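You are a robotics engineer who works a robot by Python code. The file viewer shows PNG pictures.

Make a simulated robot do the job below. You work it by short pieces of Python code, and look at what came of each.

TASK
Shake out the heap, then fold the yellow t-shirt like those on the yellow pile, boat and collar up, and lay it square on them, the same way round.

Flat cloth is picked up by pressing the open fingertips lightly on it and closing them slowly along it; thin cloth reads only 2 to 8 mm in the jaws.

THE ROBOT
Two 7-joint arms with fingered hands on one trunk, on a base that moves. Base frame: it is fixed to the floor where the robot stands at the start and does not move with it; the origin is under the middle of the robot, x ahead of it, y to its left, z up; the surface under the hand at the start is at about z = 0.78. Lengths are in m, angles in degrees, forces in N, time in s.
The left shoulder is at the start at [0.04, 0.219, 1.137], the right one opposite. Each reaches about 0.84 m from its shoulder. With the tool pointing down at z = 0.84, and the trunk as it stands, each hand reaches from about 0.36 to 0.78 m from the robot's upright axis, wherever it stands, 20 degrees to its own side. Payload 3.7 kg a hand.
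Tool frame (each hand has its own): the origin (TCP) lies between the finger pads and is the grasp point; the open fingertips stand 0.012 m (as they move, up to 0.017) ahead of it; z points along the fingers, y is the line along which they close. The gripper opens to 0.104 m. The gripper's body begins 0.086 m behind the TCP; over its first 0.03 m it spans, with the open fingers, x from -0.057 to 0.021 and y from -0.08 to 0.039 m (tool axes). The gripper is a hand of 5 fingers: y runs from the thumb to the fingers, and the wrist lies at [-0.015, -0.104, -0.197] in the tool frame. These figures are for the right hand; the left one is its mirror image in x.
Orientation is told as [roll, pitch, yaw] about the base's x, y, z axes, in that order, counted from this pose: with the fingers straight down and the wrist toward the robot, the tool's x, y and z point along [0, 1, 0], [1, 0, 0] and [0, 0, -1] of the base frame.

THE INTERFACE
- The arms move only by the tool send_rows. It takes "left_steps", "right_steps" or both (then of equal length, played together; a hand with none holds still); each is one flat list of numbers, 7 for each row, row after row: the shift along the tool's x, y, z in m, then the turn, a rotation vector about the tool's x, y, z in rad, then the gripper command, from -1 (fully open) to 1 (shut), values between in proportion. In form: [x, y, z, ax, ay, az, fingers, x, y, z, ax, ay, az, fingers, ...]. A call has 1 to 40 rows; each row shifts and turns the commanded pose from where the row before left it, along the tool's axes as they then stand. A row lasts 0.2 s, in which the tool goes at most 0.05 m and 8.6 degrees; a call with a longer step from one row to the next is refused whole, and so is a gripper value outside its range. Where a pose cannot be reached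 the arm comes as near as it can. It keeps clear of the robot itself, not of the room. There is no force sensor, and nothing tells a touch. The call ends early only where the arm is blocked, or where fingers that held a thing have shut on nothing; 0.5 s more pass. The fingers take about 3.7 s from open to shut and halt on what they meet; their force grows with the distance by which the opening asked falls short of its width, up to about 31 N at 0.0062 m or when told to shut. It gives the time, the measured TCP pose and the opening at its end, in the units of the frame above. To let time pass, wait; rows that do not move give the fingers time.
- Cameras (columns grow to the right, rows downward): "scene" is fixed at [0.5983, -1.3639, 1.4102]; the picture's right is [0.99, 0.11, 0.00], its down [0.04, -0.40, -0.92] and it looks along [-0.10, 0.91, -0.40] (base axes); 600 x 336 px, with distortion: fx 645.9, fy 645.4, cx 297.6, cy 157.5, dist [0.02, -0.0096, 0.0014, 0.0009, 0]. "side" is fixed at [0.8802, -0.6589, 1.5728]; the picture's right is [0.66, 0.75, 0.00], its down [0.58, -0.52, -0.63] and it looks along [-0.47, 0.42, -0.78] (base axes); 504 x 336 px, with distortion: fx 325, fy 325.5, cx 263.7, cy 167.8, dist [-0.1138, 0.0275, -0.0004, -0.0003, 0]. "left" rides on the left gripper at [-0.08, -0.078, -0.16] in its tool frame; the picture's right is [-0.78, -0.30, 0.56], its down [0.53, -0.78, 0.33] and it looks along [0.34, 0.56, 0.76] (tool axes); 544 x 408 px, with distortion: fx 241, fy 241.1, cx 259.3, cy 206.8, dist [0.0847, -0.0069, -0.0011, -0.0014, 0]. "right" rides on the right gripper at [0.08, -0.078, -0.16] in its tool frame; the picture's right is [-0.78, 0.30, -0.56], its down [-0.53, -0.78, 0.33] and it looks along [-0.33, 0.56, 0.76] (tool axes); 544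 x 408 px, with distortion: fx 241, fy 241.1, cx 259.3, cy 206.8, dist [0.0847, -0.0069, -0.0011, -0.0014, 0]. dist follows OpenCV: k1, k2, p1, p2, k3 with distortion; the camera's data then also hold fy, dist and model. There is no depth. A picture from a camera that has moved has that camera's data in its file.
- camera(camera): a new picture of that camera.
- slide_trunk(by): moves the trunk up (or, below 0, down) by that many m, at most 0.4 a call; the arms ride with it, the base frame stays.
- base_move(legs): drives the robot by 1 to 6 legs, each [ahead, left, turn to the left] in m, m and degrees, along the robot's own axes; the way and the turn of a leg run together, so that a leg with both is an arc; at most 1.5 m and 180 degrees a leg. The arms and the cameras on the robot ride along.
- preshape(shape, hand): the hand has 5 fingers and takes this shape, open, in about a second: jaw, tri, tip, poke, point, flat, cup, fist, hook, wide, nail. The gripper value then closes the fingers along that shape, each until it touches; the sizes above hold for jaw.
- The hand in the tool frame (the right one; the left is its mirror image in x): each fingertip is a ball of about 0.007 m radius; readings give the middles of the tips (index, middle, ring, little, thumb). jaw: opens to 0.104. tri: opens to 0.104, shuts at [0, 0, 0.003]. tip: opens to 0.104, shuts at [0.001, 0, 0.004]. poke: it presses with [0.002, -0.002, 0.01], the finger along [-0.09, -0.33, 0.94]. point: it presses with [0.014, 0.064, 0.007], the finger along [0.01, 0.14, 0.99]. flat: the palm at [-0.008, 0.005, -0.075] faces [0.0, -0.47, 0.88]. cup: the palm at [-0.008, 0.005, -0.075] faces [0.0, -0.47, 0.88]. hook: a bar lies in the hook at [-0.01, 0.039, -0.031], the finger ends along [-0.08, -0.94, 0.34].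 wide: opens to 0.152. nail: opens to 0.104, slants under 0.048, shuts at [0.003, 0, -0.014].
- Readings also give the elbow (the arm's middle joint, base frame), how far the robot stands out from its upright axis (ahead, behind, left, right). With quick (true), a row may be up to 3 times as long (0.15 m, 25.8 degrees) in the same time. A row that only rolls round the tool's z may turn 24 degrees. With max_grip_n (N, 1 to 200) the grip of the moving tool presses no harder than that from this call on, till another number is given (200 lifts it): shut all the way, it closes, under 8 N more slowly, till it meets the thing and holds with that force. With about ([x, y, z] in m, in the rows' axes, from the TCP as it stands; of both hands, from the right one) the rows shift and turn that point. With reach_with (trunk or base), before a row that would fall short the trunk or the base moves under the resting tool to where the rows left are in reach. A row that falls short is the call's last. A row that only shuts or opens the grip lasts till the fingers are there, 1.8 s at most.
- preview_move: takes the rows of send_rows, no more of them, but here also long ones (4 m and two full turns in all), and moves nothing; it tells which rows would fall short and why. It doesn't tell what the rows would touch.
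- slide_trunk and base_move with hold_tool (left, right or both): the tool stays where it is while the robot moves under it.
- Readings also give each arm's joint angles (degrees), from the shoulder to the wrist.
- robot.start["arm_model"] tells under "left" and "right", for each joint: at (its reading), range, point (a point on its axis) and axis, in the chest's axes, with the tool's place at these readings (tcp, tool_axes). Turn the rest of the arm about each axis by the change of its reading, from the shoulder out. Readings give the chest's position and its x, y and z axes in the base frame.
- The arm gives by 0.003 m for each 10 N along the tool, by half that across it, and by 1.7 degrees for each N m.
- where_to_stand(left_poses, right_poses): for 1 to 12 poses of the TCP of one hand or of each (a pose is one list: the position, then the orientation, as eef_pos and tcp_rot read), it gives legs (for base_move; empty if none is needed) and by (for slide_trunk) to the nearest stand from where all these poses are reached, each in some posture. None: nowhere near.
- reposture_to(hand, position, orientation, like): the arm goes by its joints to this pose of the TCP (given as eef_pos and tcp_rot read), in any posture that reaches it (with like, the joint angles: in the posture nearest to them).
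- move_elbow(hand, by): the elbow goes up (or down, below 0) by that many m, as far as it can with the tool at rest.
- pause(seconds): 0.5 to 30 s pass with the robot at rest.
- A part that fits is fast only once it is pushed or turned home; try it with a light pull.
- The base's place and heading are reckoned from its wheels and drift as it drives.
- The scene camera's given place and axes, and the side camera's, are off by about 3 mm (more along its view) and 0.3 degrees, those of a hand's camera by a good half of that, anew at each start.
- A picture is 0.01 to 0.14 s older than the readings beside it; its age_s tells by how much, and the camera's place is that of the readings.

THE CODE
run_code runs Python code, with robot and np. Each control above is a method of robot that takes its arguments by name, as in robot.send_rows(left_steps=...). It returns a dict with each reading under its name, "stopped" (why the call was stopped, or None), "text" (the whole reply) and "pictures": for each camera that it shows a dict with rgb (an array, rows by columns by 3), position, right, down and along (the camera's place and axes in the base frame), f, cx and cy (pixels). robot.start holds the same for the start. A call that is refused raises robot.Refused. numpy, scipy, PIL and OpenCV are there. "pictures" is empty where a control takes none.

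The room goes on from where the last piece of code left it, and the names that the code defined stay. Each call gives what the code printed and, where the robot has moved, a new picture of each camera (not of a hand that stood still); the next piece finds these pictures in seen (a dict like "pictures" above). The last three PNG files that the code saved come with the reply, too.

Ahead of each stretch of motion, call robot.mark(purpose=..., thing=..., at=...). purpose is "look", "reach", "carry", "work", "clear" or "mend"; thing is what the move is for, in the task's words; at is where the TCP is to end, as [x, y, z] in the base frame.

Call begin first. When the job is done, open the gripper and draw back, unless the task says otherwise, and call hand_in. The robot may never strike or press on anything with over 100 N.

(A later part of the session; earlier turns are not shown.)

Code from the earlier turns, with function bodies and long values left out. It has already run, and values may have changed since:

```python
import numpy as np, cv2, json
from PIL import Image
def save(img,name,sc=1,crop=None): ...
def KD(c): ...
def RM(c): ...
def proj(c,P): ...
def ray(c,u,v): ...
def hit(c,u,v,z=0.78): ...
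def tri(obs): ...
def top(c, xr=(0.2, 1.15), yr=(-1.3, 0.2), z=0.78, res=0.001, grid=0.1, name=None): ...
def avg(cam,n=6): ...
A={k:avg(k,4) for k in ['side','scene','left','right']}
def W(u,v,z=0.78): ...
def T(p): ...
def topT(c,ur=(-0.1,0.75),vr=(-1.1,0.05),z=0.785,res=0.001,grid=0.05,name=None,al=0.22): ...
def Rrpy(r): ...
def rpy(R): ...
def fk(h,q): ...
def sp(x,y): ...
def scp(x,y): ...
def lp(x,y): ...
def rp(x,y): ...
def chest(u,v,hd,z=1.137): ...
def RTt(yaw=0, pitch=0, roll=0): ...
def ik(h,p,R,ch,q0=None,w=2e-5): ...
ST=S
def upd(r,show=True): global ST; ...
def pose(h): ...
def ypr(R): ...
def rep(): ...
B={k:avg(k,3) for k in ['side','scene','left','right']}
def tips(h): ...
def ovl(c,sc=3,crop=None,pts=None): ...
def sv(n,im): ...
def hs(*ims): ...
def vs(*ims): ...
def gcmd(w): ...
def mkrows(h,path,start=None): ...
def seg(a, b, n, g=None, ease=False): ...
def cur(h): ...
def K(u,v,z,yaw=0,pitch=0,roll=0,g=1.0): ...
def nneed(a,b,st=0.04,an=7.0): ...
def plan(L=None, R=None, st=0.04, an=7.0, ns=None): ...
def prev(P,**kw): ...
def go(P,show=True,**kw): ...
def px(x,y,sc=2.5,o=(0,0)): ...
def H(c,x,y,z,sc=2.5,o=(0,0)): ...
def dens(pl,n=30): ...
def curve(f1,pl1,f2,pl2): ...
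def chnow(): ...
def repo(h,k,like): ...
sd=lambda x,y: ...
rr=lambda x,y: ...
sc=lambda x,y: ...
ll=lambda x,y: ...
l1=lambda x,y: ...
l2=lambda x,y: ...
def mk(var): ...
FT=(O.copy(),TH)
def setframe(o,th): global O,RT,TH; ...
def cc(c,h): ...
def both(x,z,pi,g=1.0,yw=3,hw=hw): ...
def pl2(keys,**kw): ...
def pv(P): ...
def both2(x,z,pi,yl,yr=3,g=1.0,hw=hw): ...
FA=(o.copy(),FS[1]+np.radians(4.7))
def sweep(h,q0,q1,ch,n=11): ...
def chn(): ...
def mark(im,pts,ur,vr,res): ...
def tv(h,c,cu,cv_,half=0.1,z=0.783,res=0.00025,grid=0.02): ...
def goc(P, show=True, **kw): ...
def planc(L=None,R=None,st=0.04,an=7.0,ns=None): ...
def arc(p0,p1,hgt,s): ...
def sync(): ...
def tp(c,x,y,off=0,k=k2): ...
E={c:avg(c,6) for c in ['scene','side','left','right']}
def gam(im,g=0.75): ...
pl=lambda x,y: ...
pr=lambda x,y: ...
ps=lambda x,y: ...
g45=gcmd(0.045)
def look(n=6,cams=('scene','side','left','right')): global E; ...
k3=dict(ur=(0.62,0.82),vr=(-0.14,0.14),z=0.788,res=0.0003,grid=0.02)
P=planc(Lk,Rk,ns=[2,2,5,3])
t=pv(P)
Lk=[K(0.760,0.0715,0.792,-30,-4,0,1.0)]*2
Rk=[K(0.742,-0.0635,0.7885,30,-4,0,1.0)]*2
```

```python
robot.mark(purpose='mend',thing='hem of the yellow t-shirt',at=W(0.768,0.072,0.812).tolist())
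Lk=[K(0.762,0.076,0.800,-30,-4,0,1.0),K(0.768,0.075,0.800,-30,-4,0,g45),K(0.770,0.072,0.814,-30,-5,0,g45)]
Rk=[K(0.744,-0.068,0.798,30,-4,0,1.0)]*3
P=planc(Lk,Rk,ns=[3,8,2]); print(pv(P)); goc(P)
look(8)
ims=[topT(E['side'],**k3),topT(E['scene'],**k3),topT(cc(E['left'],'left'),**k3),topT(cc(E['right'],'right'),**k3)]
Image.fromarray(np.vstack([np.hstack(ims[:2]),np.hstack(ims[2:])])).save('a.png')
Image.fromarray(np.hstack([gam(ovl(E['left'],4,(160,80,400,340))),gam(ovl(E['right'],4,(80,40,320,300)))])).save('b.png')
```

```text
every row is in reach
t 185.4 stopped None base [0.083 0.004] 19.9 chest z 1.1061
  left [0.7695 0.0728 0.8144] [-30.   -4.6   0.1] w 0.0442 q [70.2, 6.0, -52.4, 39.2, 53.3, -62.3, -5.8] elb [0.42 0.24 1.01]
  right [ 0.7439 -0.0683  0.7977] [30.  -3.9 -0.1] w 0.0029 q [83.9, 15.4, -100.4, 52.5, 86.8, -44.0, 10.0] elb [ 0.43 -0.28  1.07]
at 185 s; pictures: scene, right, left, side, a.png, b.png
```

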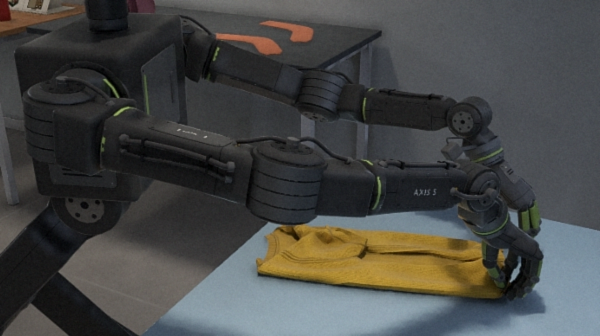

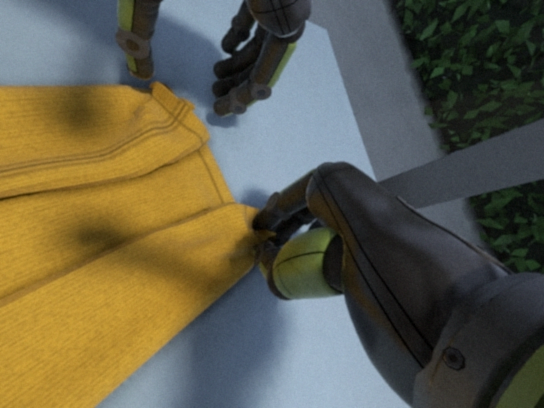

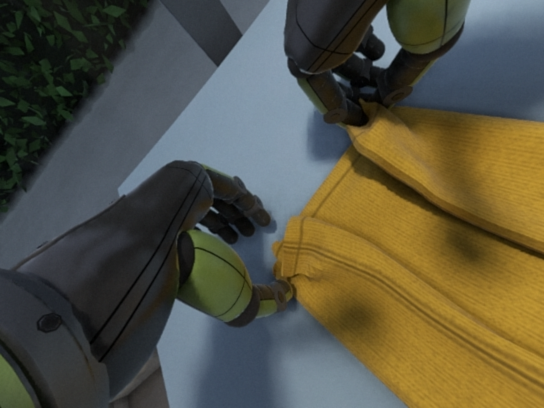

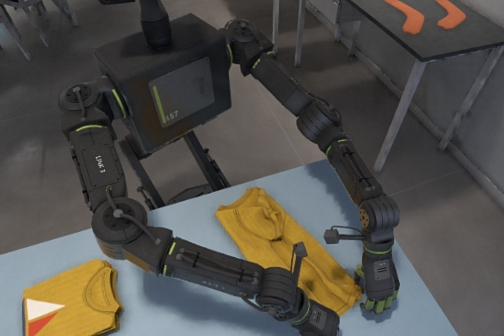

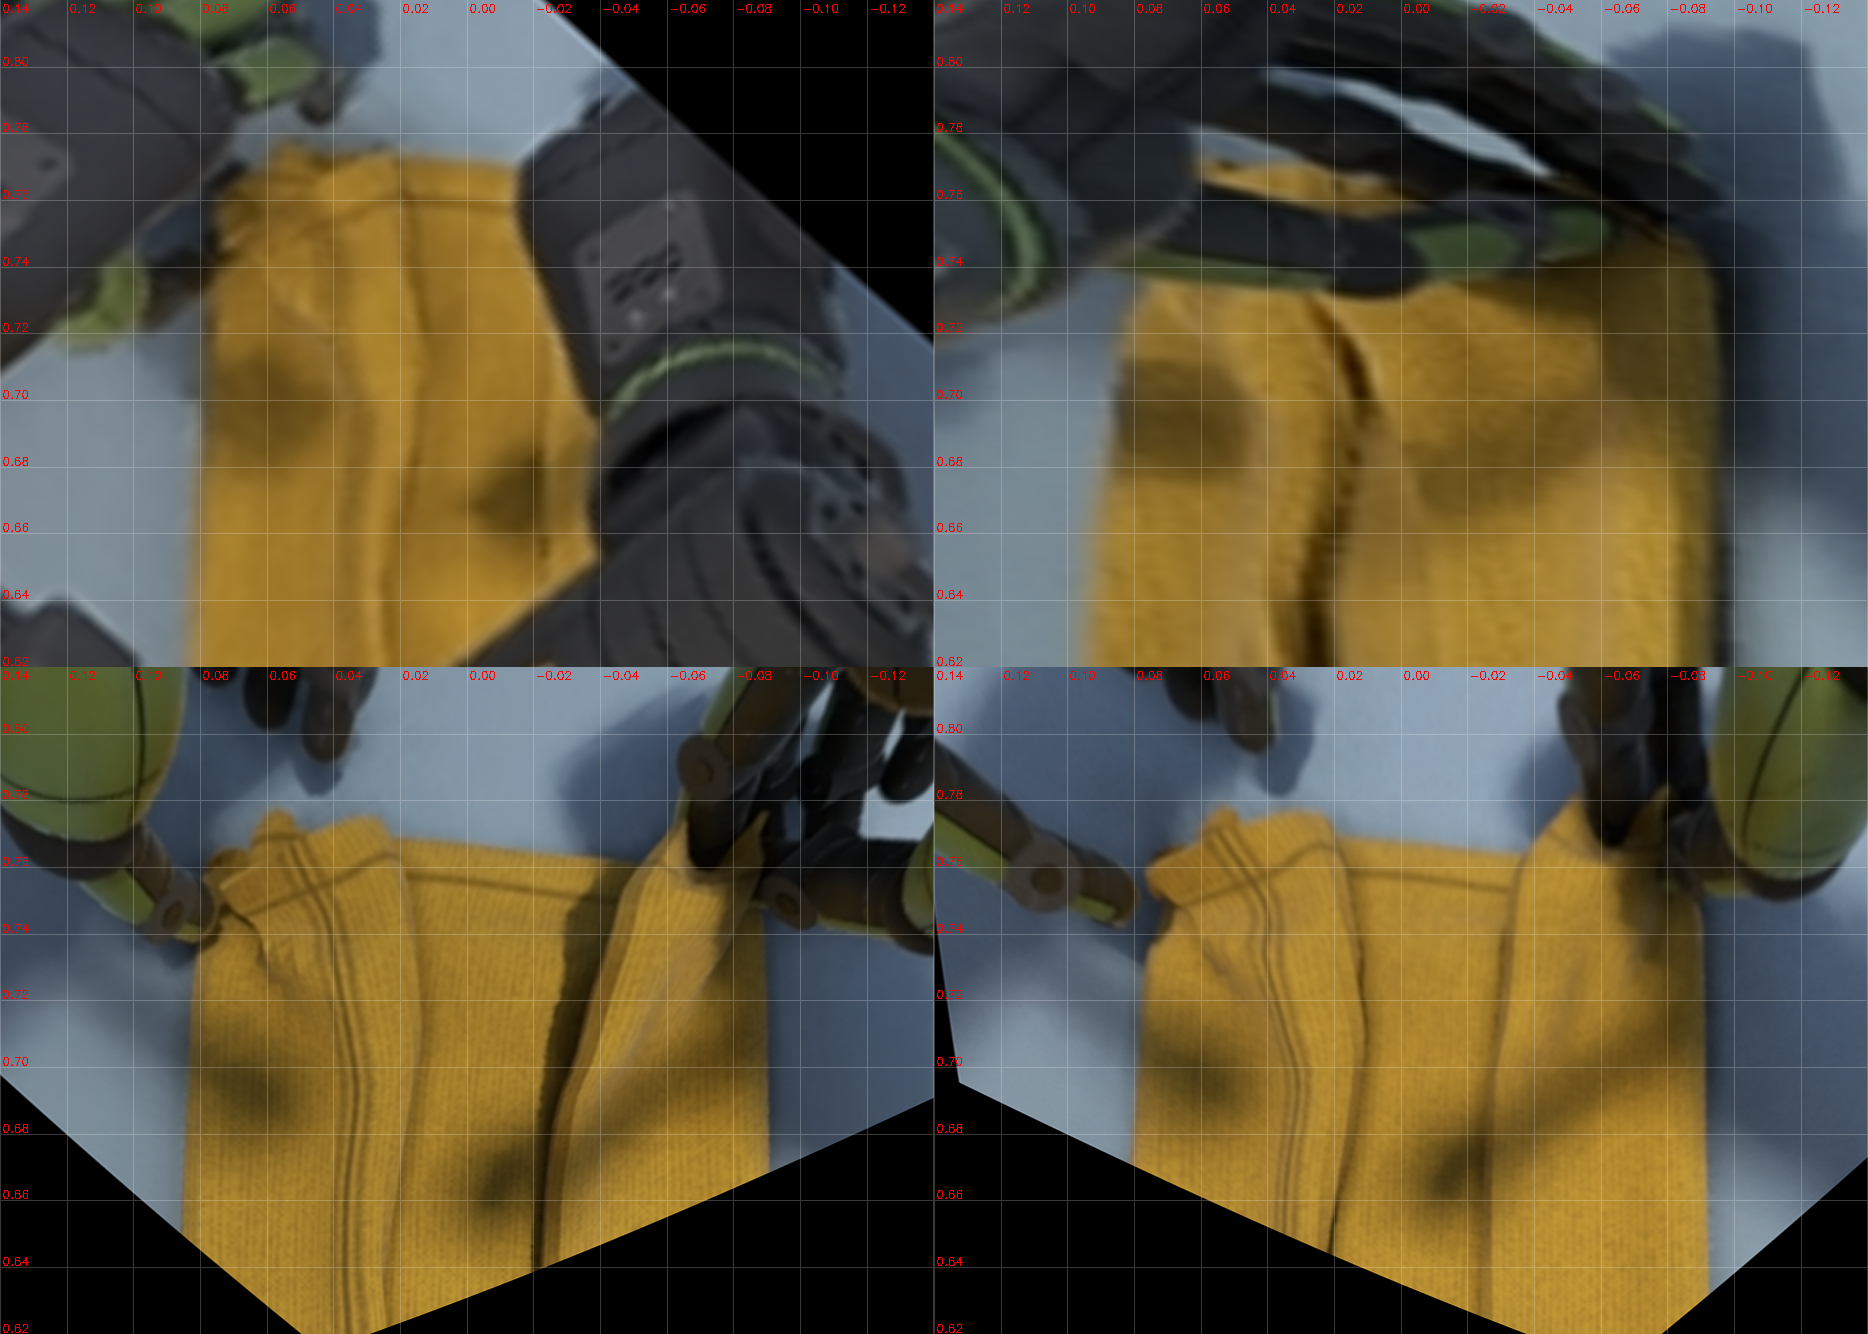

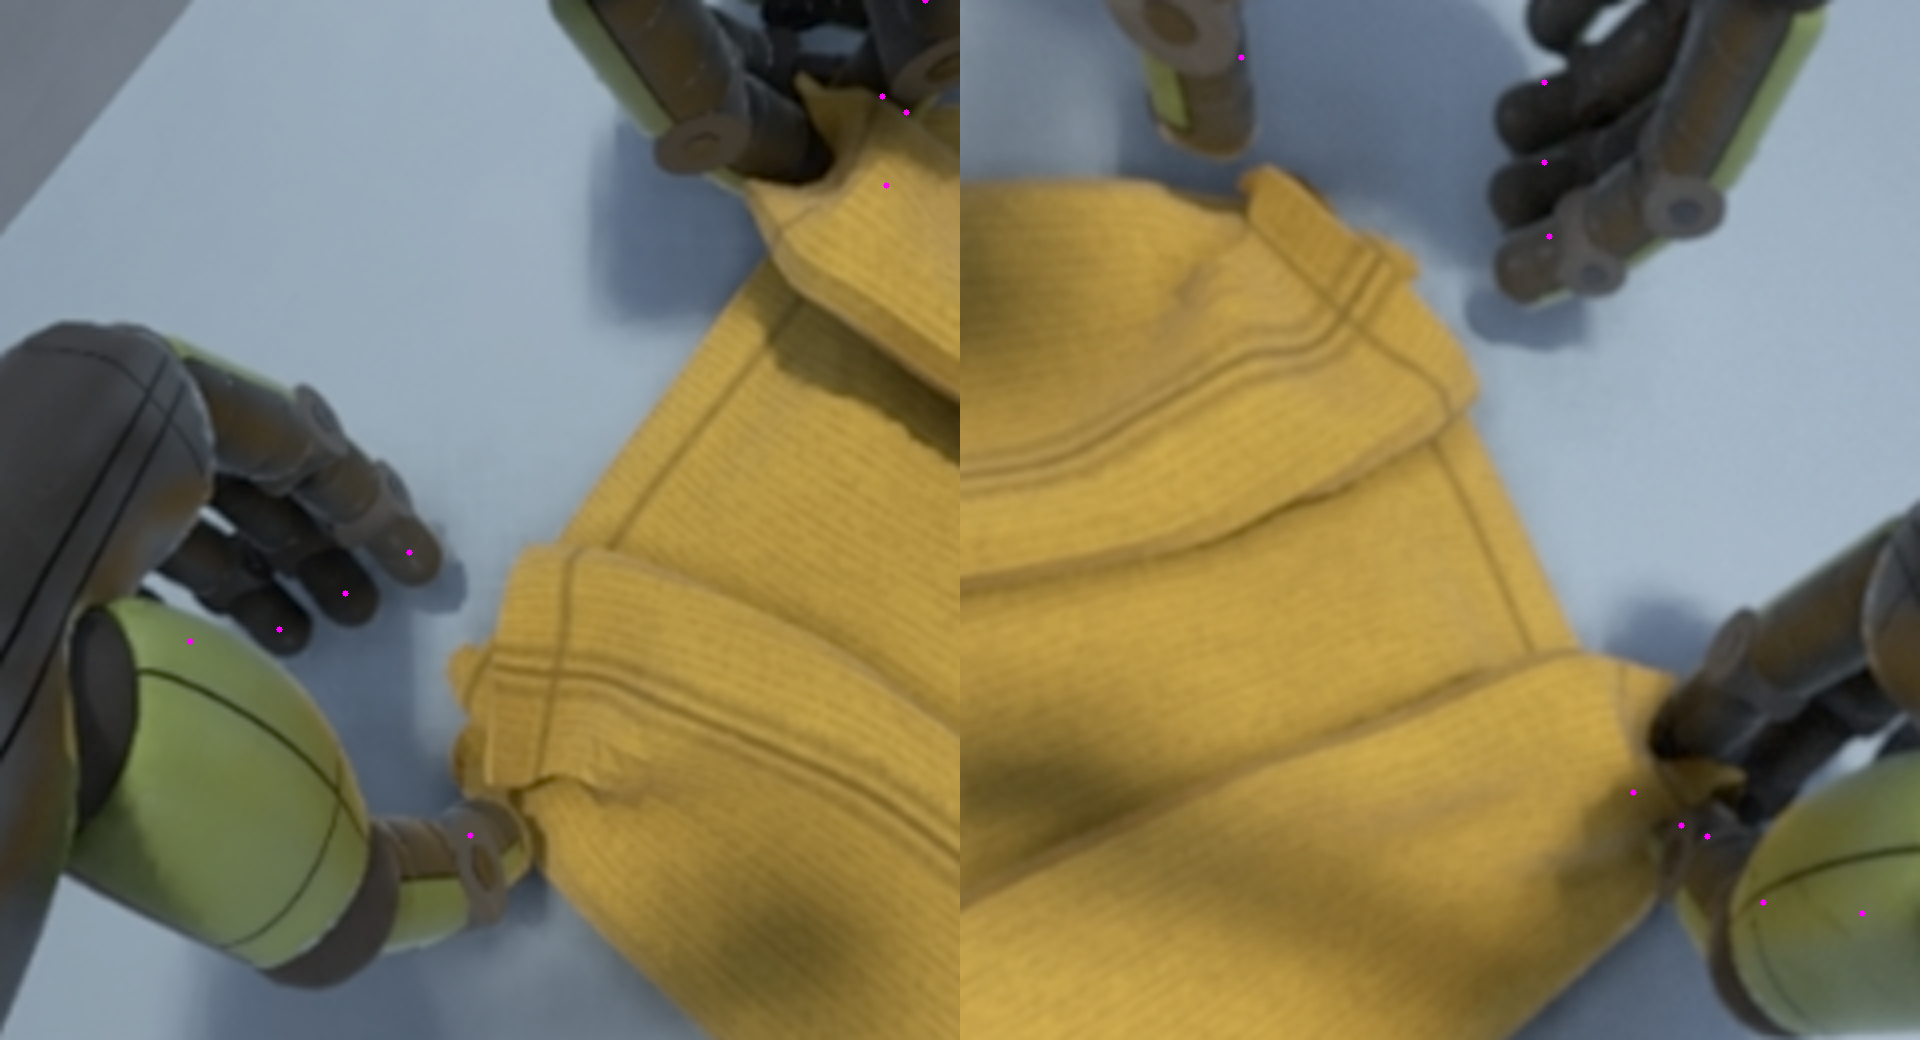

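```python
Lk=[K(0.768,0.0565,0.816,-29,-5,0,g45),K(0.768,0.056,0.7935,-29,-5,0,g45),K(0.762,0.058,0.7925,-29,-4,0,1.0),K(0.762,0.058,0.7925,-29,-4,0,1.0)]
P=planc(Lk,None,ns=[2,3,10,2]); t=pv(P); print(t)
if 'every row' in t:
    robot.mark(purpose='mend',thing='hem of the yellow t-shirt',at=W(0.762,0.058,0.7925).tolist())
    goc(P)
    print(ST['left_fingertips'])
    robot.mark(purpose='work',thing='hem of the yellow t-shirt',at=W(0.735,-0.068,0.83).tolist())
    goc(planc([K(0.750,0.066,0.833,-30,-3,0,1.0)],[K(0.733,-0.069,0.83,30,-3,0,1.0)],ns=[4]))
    look(5)
    print(ST['left_fingertips'])
    Image.fromarray(np.hstack([gam(ovl(E['left'],4,(160,80,400,340))),gam(ovl(E['right'],4,(100,40,340,300)))])).save('b.png')
    Image.fromarray(gam(ovl(E['scene'],5,(240,170,560,320)))).save('c.png')
```

```text
every row is in reach
t 189.0 stopped None base [0.083 0.004] 19.9 chest z 1.1061
  left [0.7624 0.0591 0.7952] [-29.1  -3.6   0. ] w 0.0054 q [67.2, 6.0, -52.9, 42.2, 50.6, -60.3, -1.9] elb [0.42 0.24 0.99]
  right [ 0.7439 -0.0682  0.7978] [30.  -3.9 -0.1] w 0.0029 q [83.8, 15.3, -100.3, 52.2, 86.8, -44.0, 9.9] elb [ 0.43 -0.28  1.07]
[[-0.0095, 0.0109, 0.0041], [0.0116, 0.0112, 0.0037], [0.0268, 0.0052, 0.0003], [0.043, 0.0072, -0.0121], [-0.0014, 0.0009, -0.0019]]
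t 190.5 stopped None base [0.083 0.004] 19.9 chest z 1.1061
  left [0.7492 0.0677 0.8329] [-30.2  -3.3   0. ] w 0.0022 q [68.1, 11.5, -54.3, 53.6, 52.6, -65.9, 2.2] elb [0.42 0.27 1.  ]
  right [ 0.7329 -0.0691  0.8297] [29.9 -2.9  0.1] w 0.0029 q [87.3, 19.4, -100.2, 60.8, 84.3, -45.7, 15.5] elb [ 0.42 -0.3   1.09]
[[-0.0058, 0.0117, 0.0053], [0.0119, 0.009, 0.0037], [0.0275, 0.0035, 0.0006], [0.0418, 0.0055, -0.0135], [0.0002, 0.0022, -0.0016]]
at 191 s; pictures: scene, right, left, side, b.png, c.png
```

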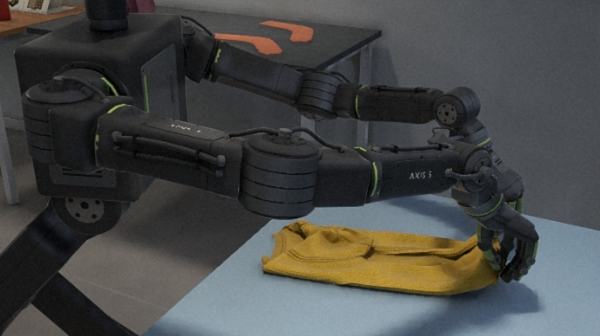

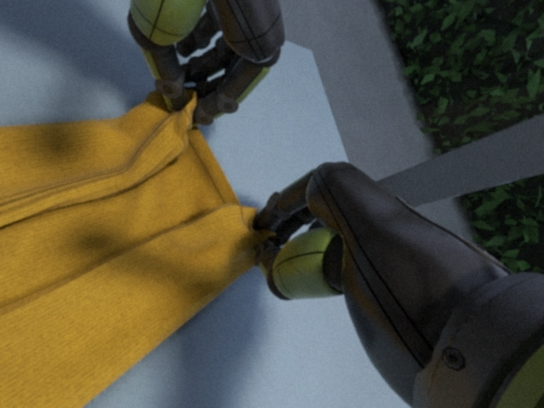

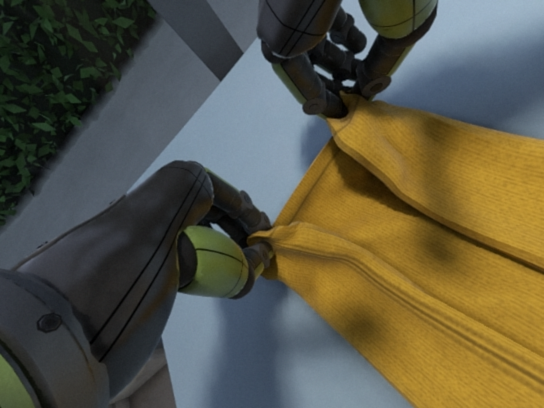

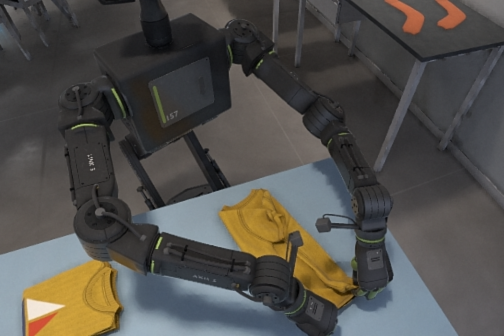

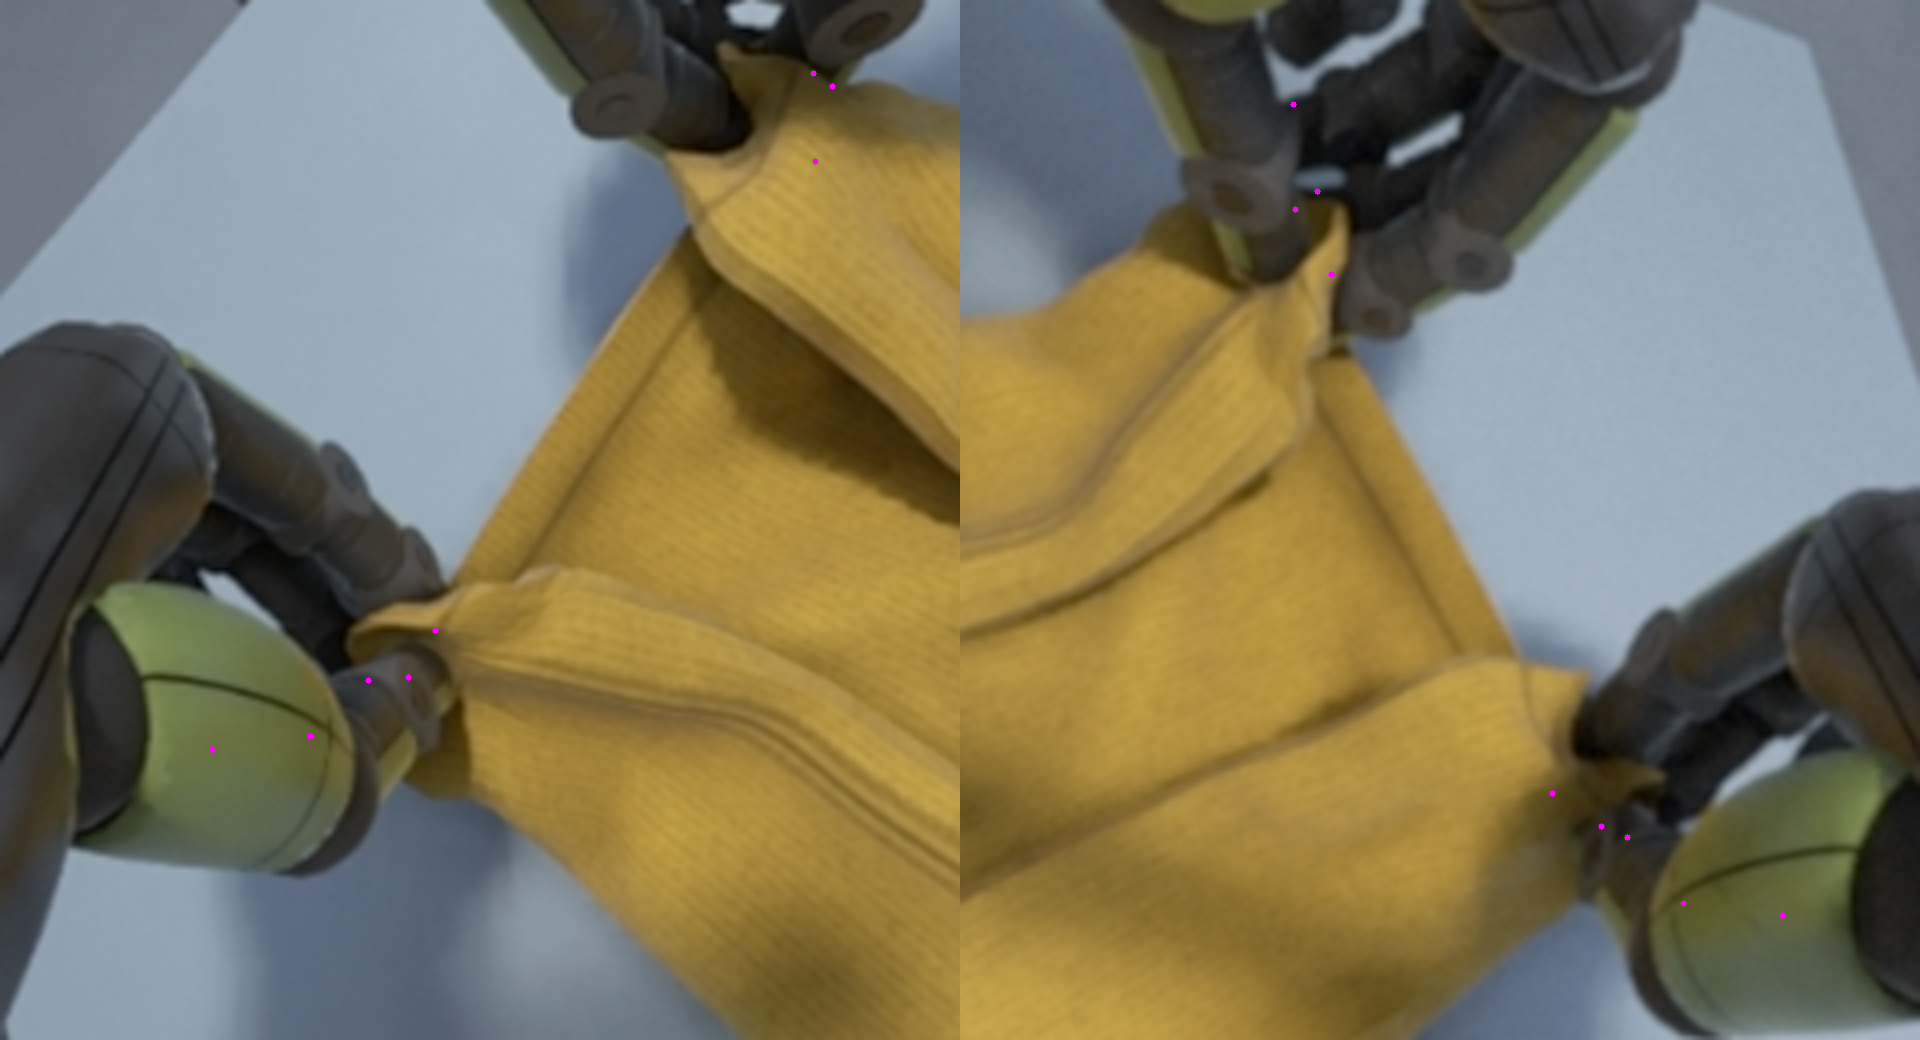

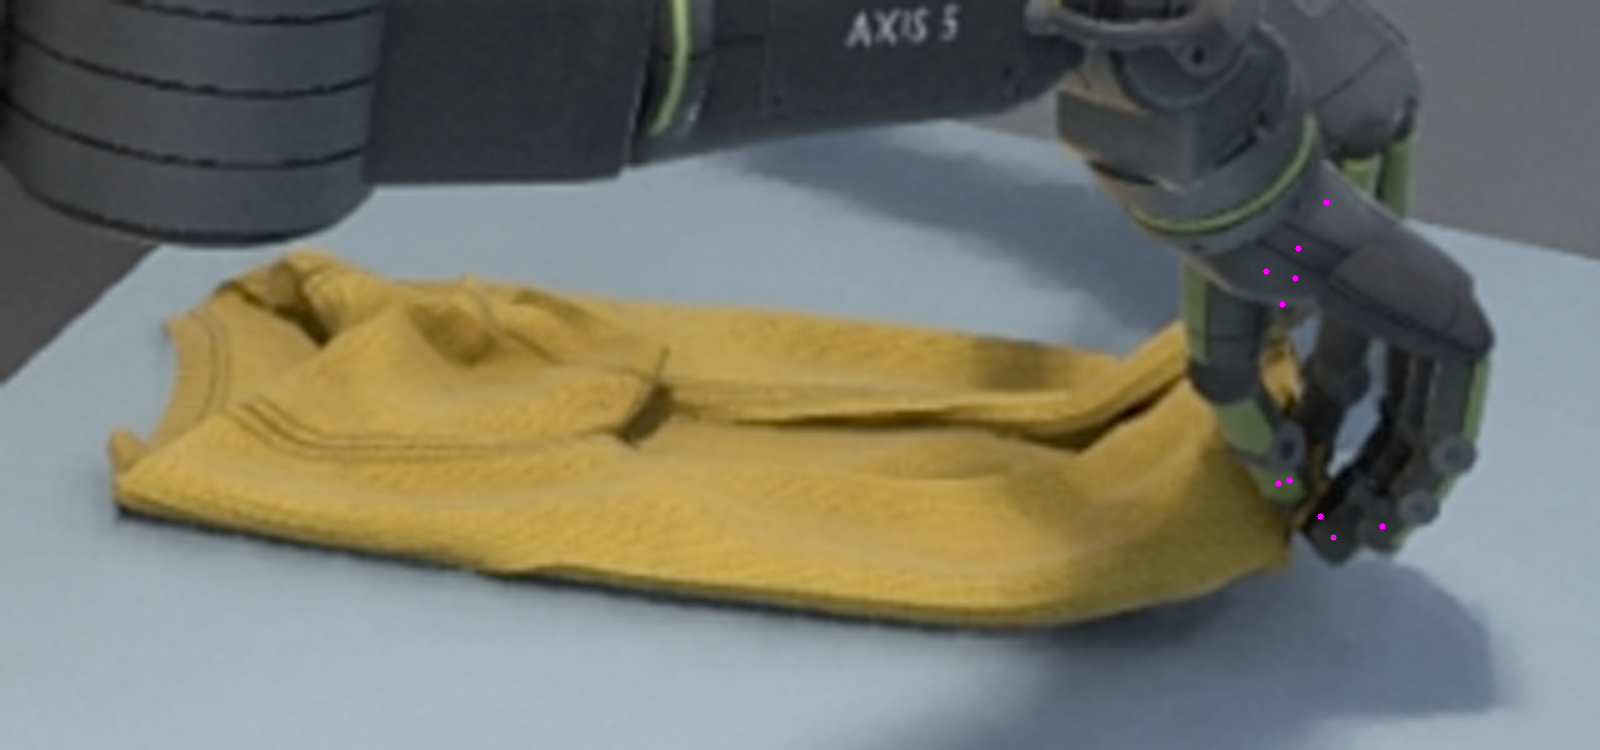

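```python
look(4,('side','scene'))
k2=dict(ur=(0.30,0.60),vr=(-0.14,0.15),z=0.785,res=0.00032,grid=0.02)
Image.fromarray(np.hstack([topT(E['side'],**k2),topT(E['scene'],**k2)])).save('a.png')
```

```text
at 191 s; pictures: a.png
```

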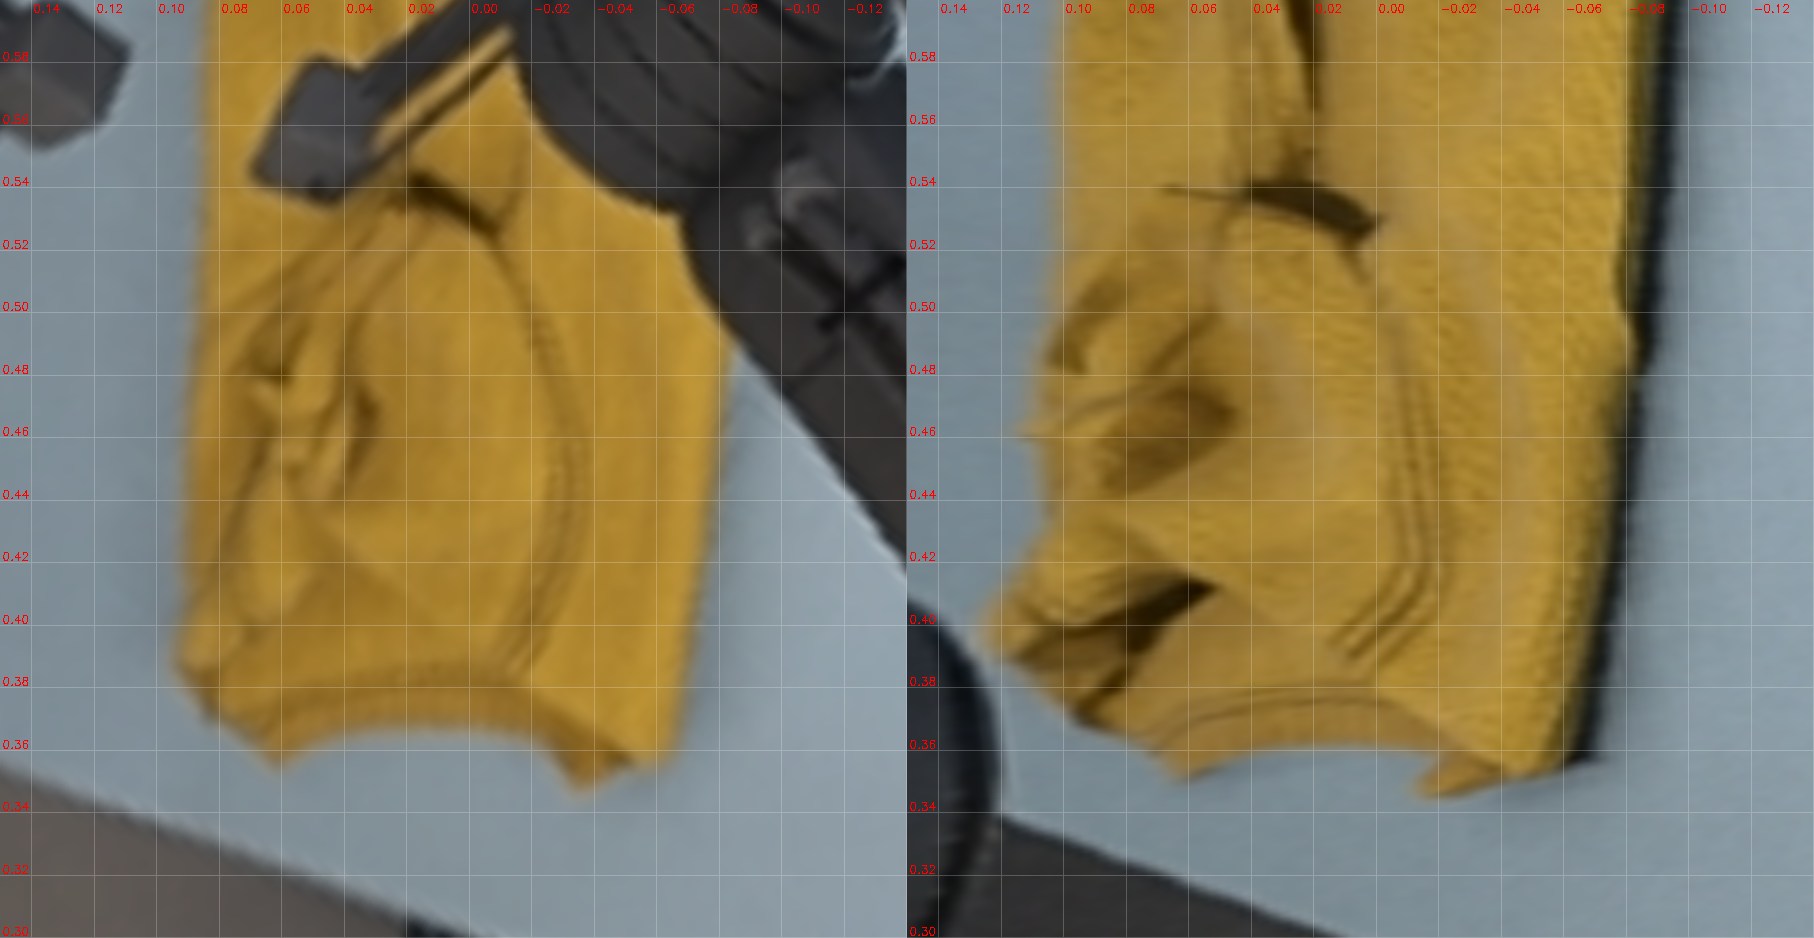

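```python
robot.mark(purpose='work',thing='hem of the yellow t-shirt',at=W(0.38,-0.056,0.825).tolist())
Lk=[K(0.695,0.072,0.890,-31,3,0,1.0),K(0.655,0.076,0.912,-32,8,0,1.0),K(0.615,0.079,0.922,-32,12,0,1.0)]
Rk=[K(0.678,-0.068,0.888,31,3,0,1.0),K(0.638,-0.065,0.910,32,8,0,1.0),K(0.598,-0.062,0.920,32,12,0,1.0)]
P=planc(Lk,Rk,ns=[4,2,2]); t=pv(P); print(t)
if 'every row' in t:
    goc(P)
    upd(robot.base_move(legs=[[-0.13,0,0]])); sync()
    look(3)
    Image.fromarray(np.hstack([cv2.resize(E[h]['rgb'],None,fx=1.8,fy=1.8,interpolation=cv2.INTER_CUBIC) for h in ['left','right']])).save('b.png')
    Image.fromarray(gam(ovl(E['scene'],5,(200,130,520,320)))).save('c.png')
    Image.fromarray(np.hstack([topT(E['side'],**k2),topT(E['scene'],**k2)])).save('a.png')
```

```text
every row is in reach
t 192.8 stopped None base [0.083 0.004] 19.9 chest z 1.1058
  left [0.6142 0.0805 0.9217] [-31.9  12.    0. ] w 0.0022 q [55.9, 34.8, -48.1, 110.9, 46.5, -73.3, 26.7] elb [0.35 0.39 0.97]
  right [ 0.598  -0.0617  0.9195] [31.8 12.   0.3] w 0.0029 q [96.0, 42.7, -100.1, 113.8, 52.3, -47.8, 56.4] elb [ 0.37 -0.42  1.13]
t 194.7 stopped None base [-0.046  0.003] 19.5 chest z 1.1058
  left [0.4851 0.0788 0.9222] [-32.2  12.   -0. ] w 0.0022 q [56.0, 34.7, -48.1, 110.8, 46.6, -73.3, 26.7] elb [0.23 0.39 0.97]
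  right [ 0.4685 -0.0635  0.9207] [31.5 12.   0.3] w 0.0029 q [96.1, 42.7, -100.1, 113.8, 52.5, -47.8, 56.3] elb [ 0.23 -0.42  1.13]
at 195 s; pictures: scene, right, left, side, b.png, c.png, a.png
```

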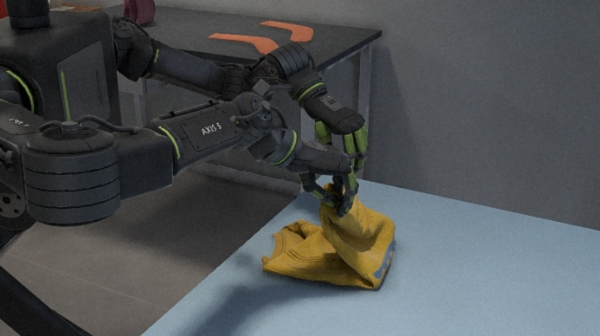

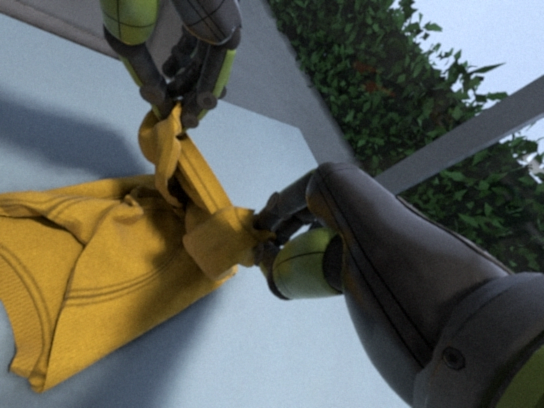

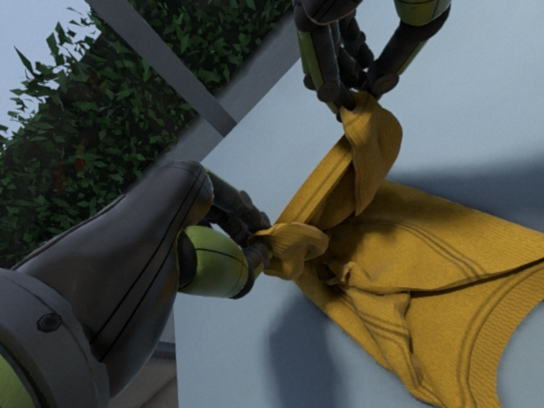

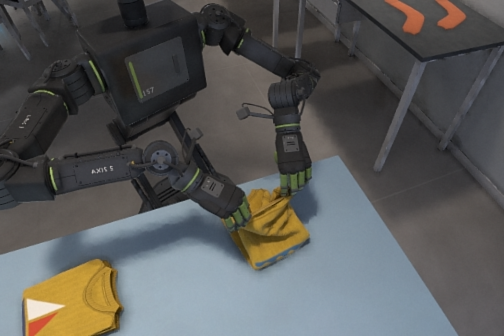

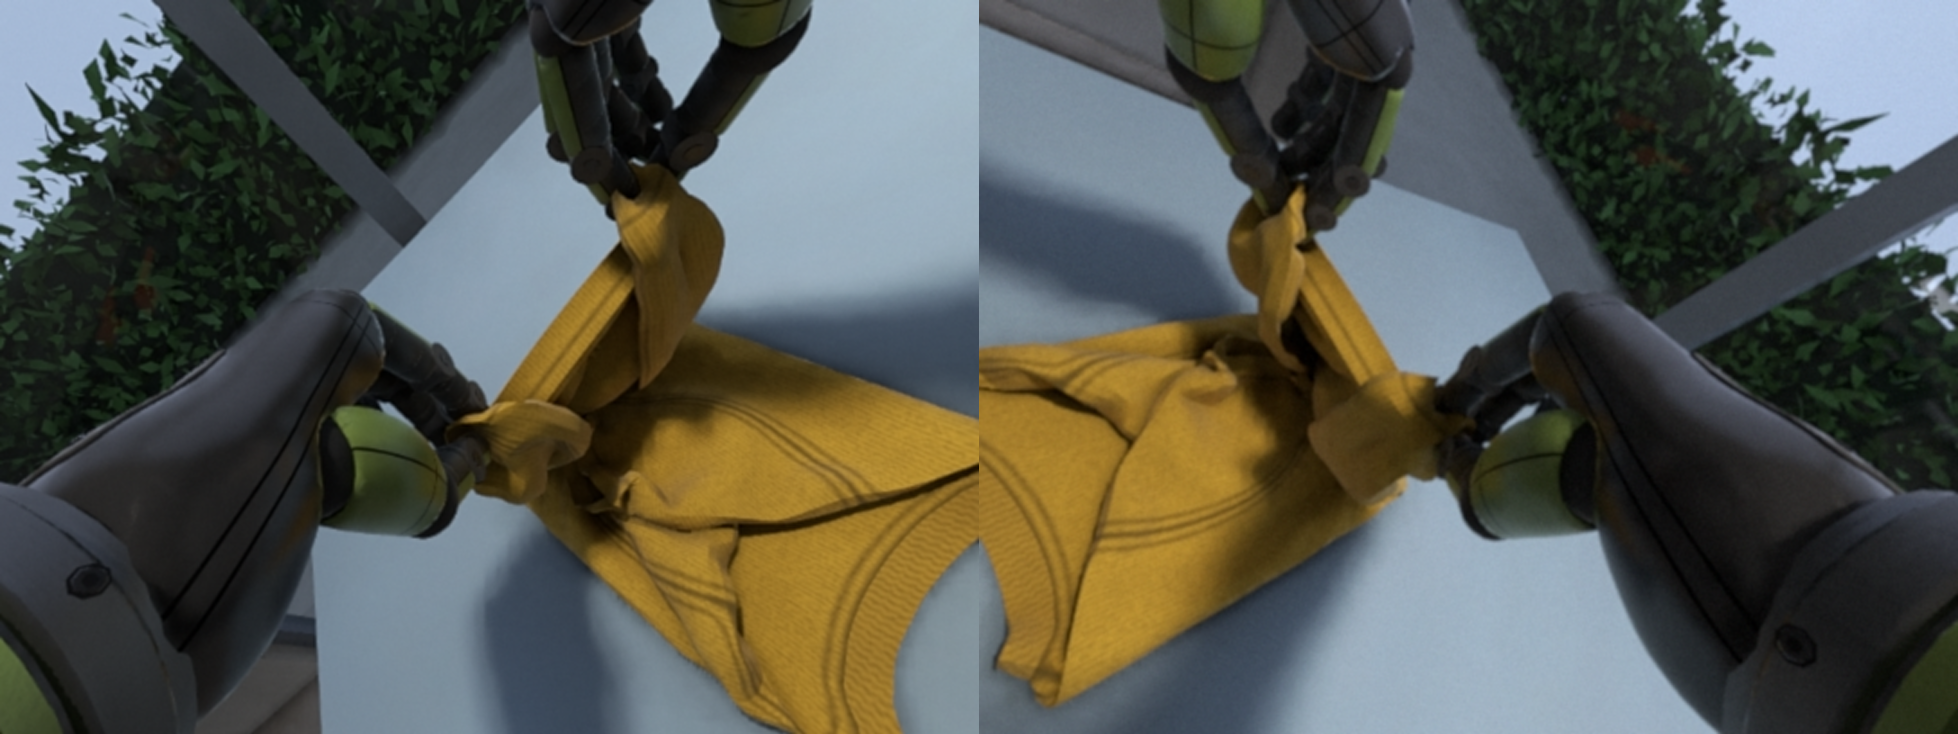

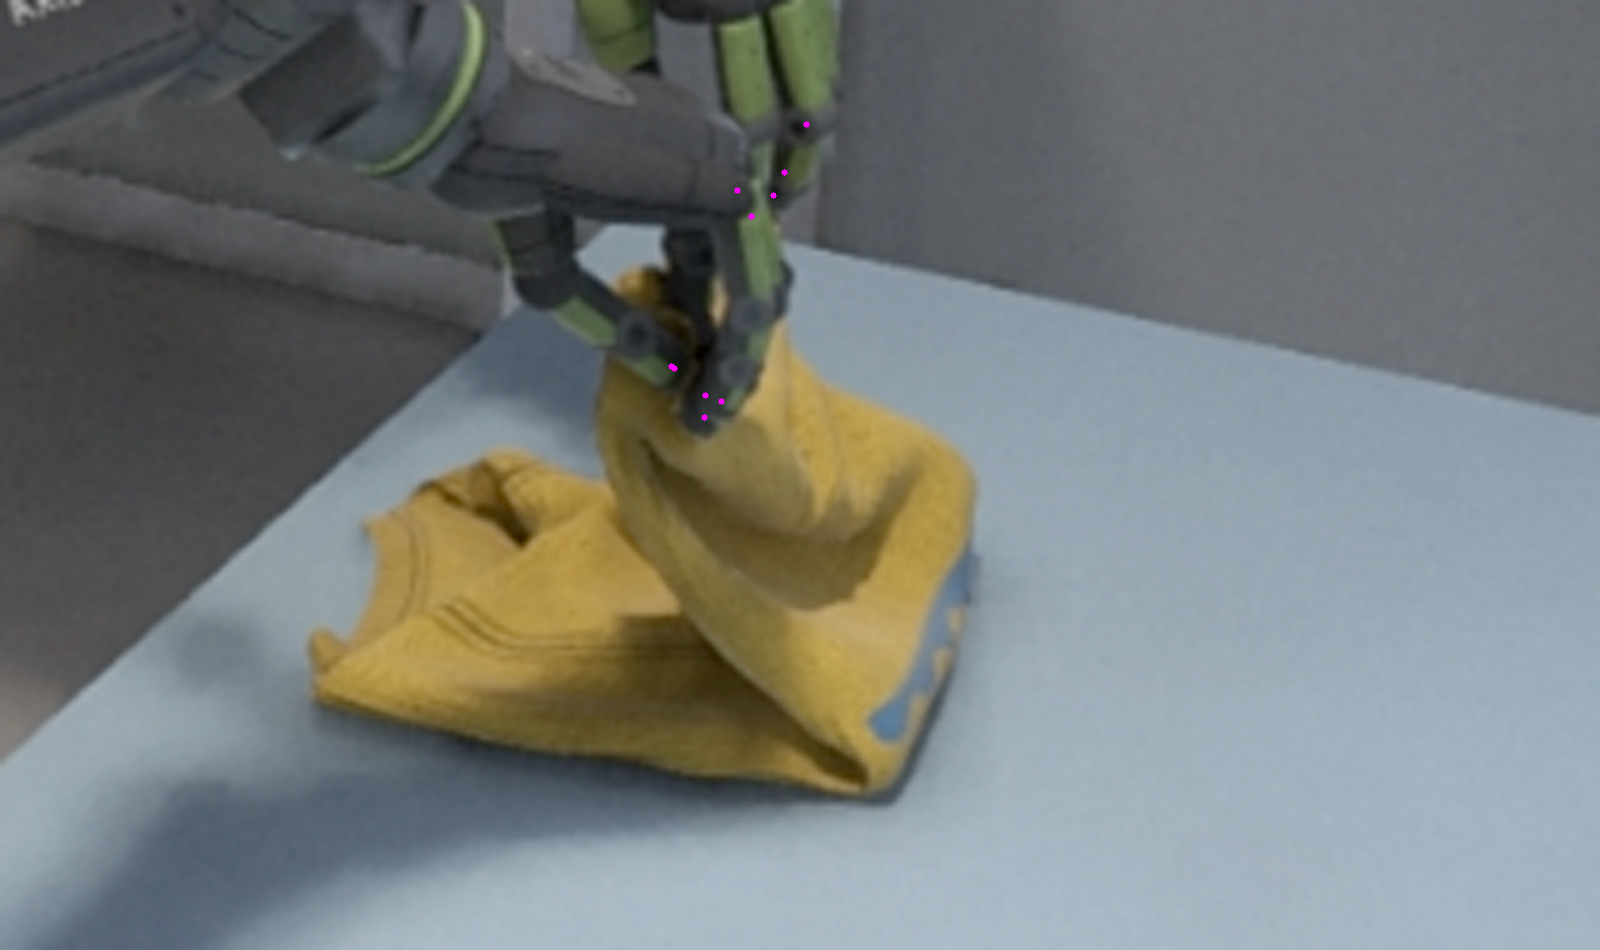

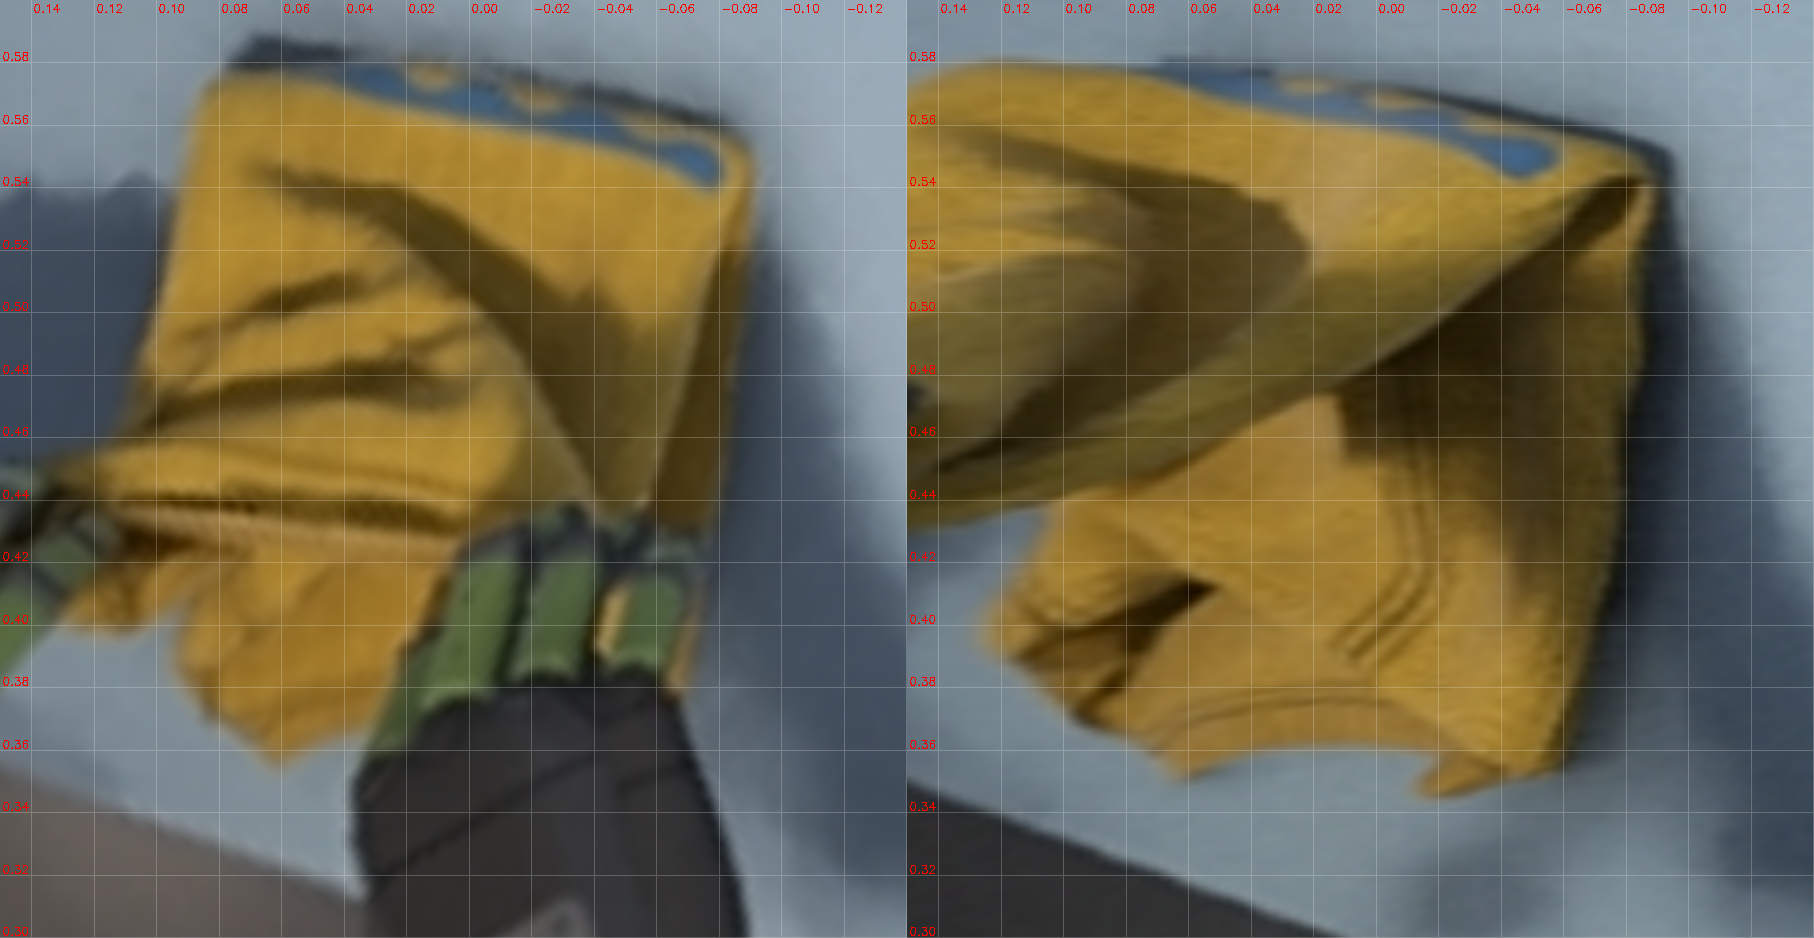

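```python
S=avg('side',16)
Image.fromarray(gam(ovl(S,12,(10,245,140,336),pts=[W(0,0,0)]))).save('a.png')
setframe(*FT)
kp=dict(ur=(0.08,0.38),vr=(-1.0,-0.67),z=0.807,res=0.0005,grid=0.02)
Image.fromarray(np.hstack([topT(S,**kp),topT(B['right'],**kp),topT(A['right'],**kp)])).save('b.png')
setframe(*FA)
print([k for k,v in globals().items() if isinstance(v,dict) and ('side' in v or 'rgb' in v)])
```

```text
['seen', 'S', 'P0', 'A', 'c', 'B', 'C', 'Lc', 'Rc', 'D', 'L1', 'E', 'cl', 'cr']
at 195 s; pictures: a.png, b.png
```

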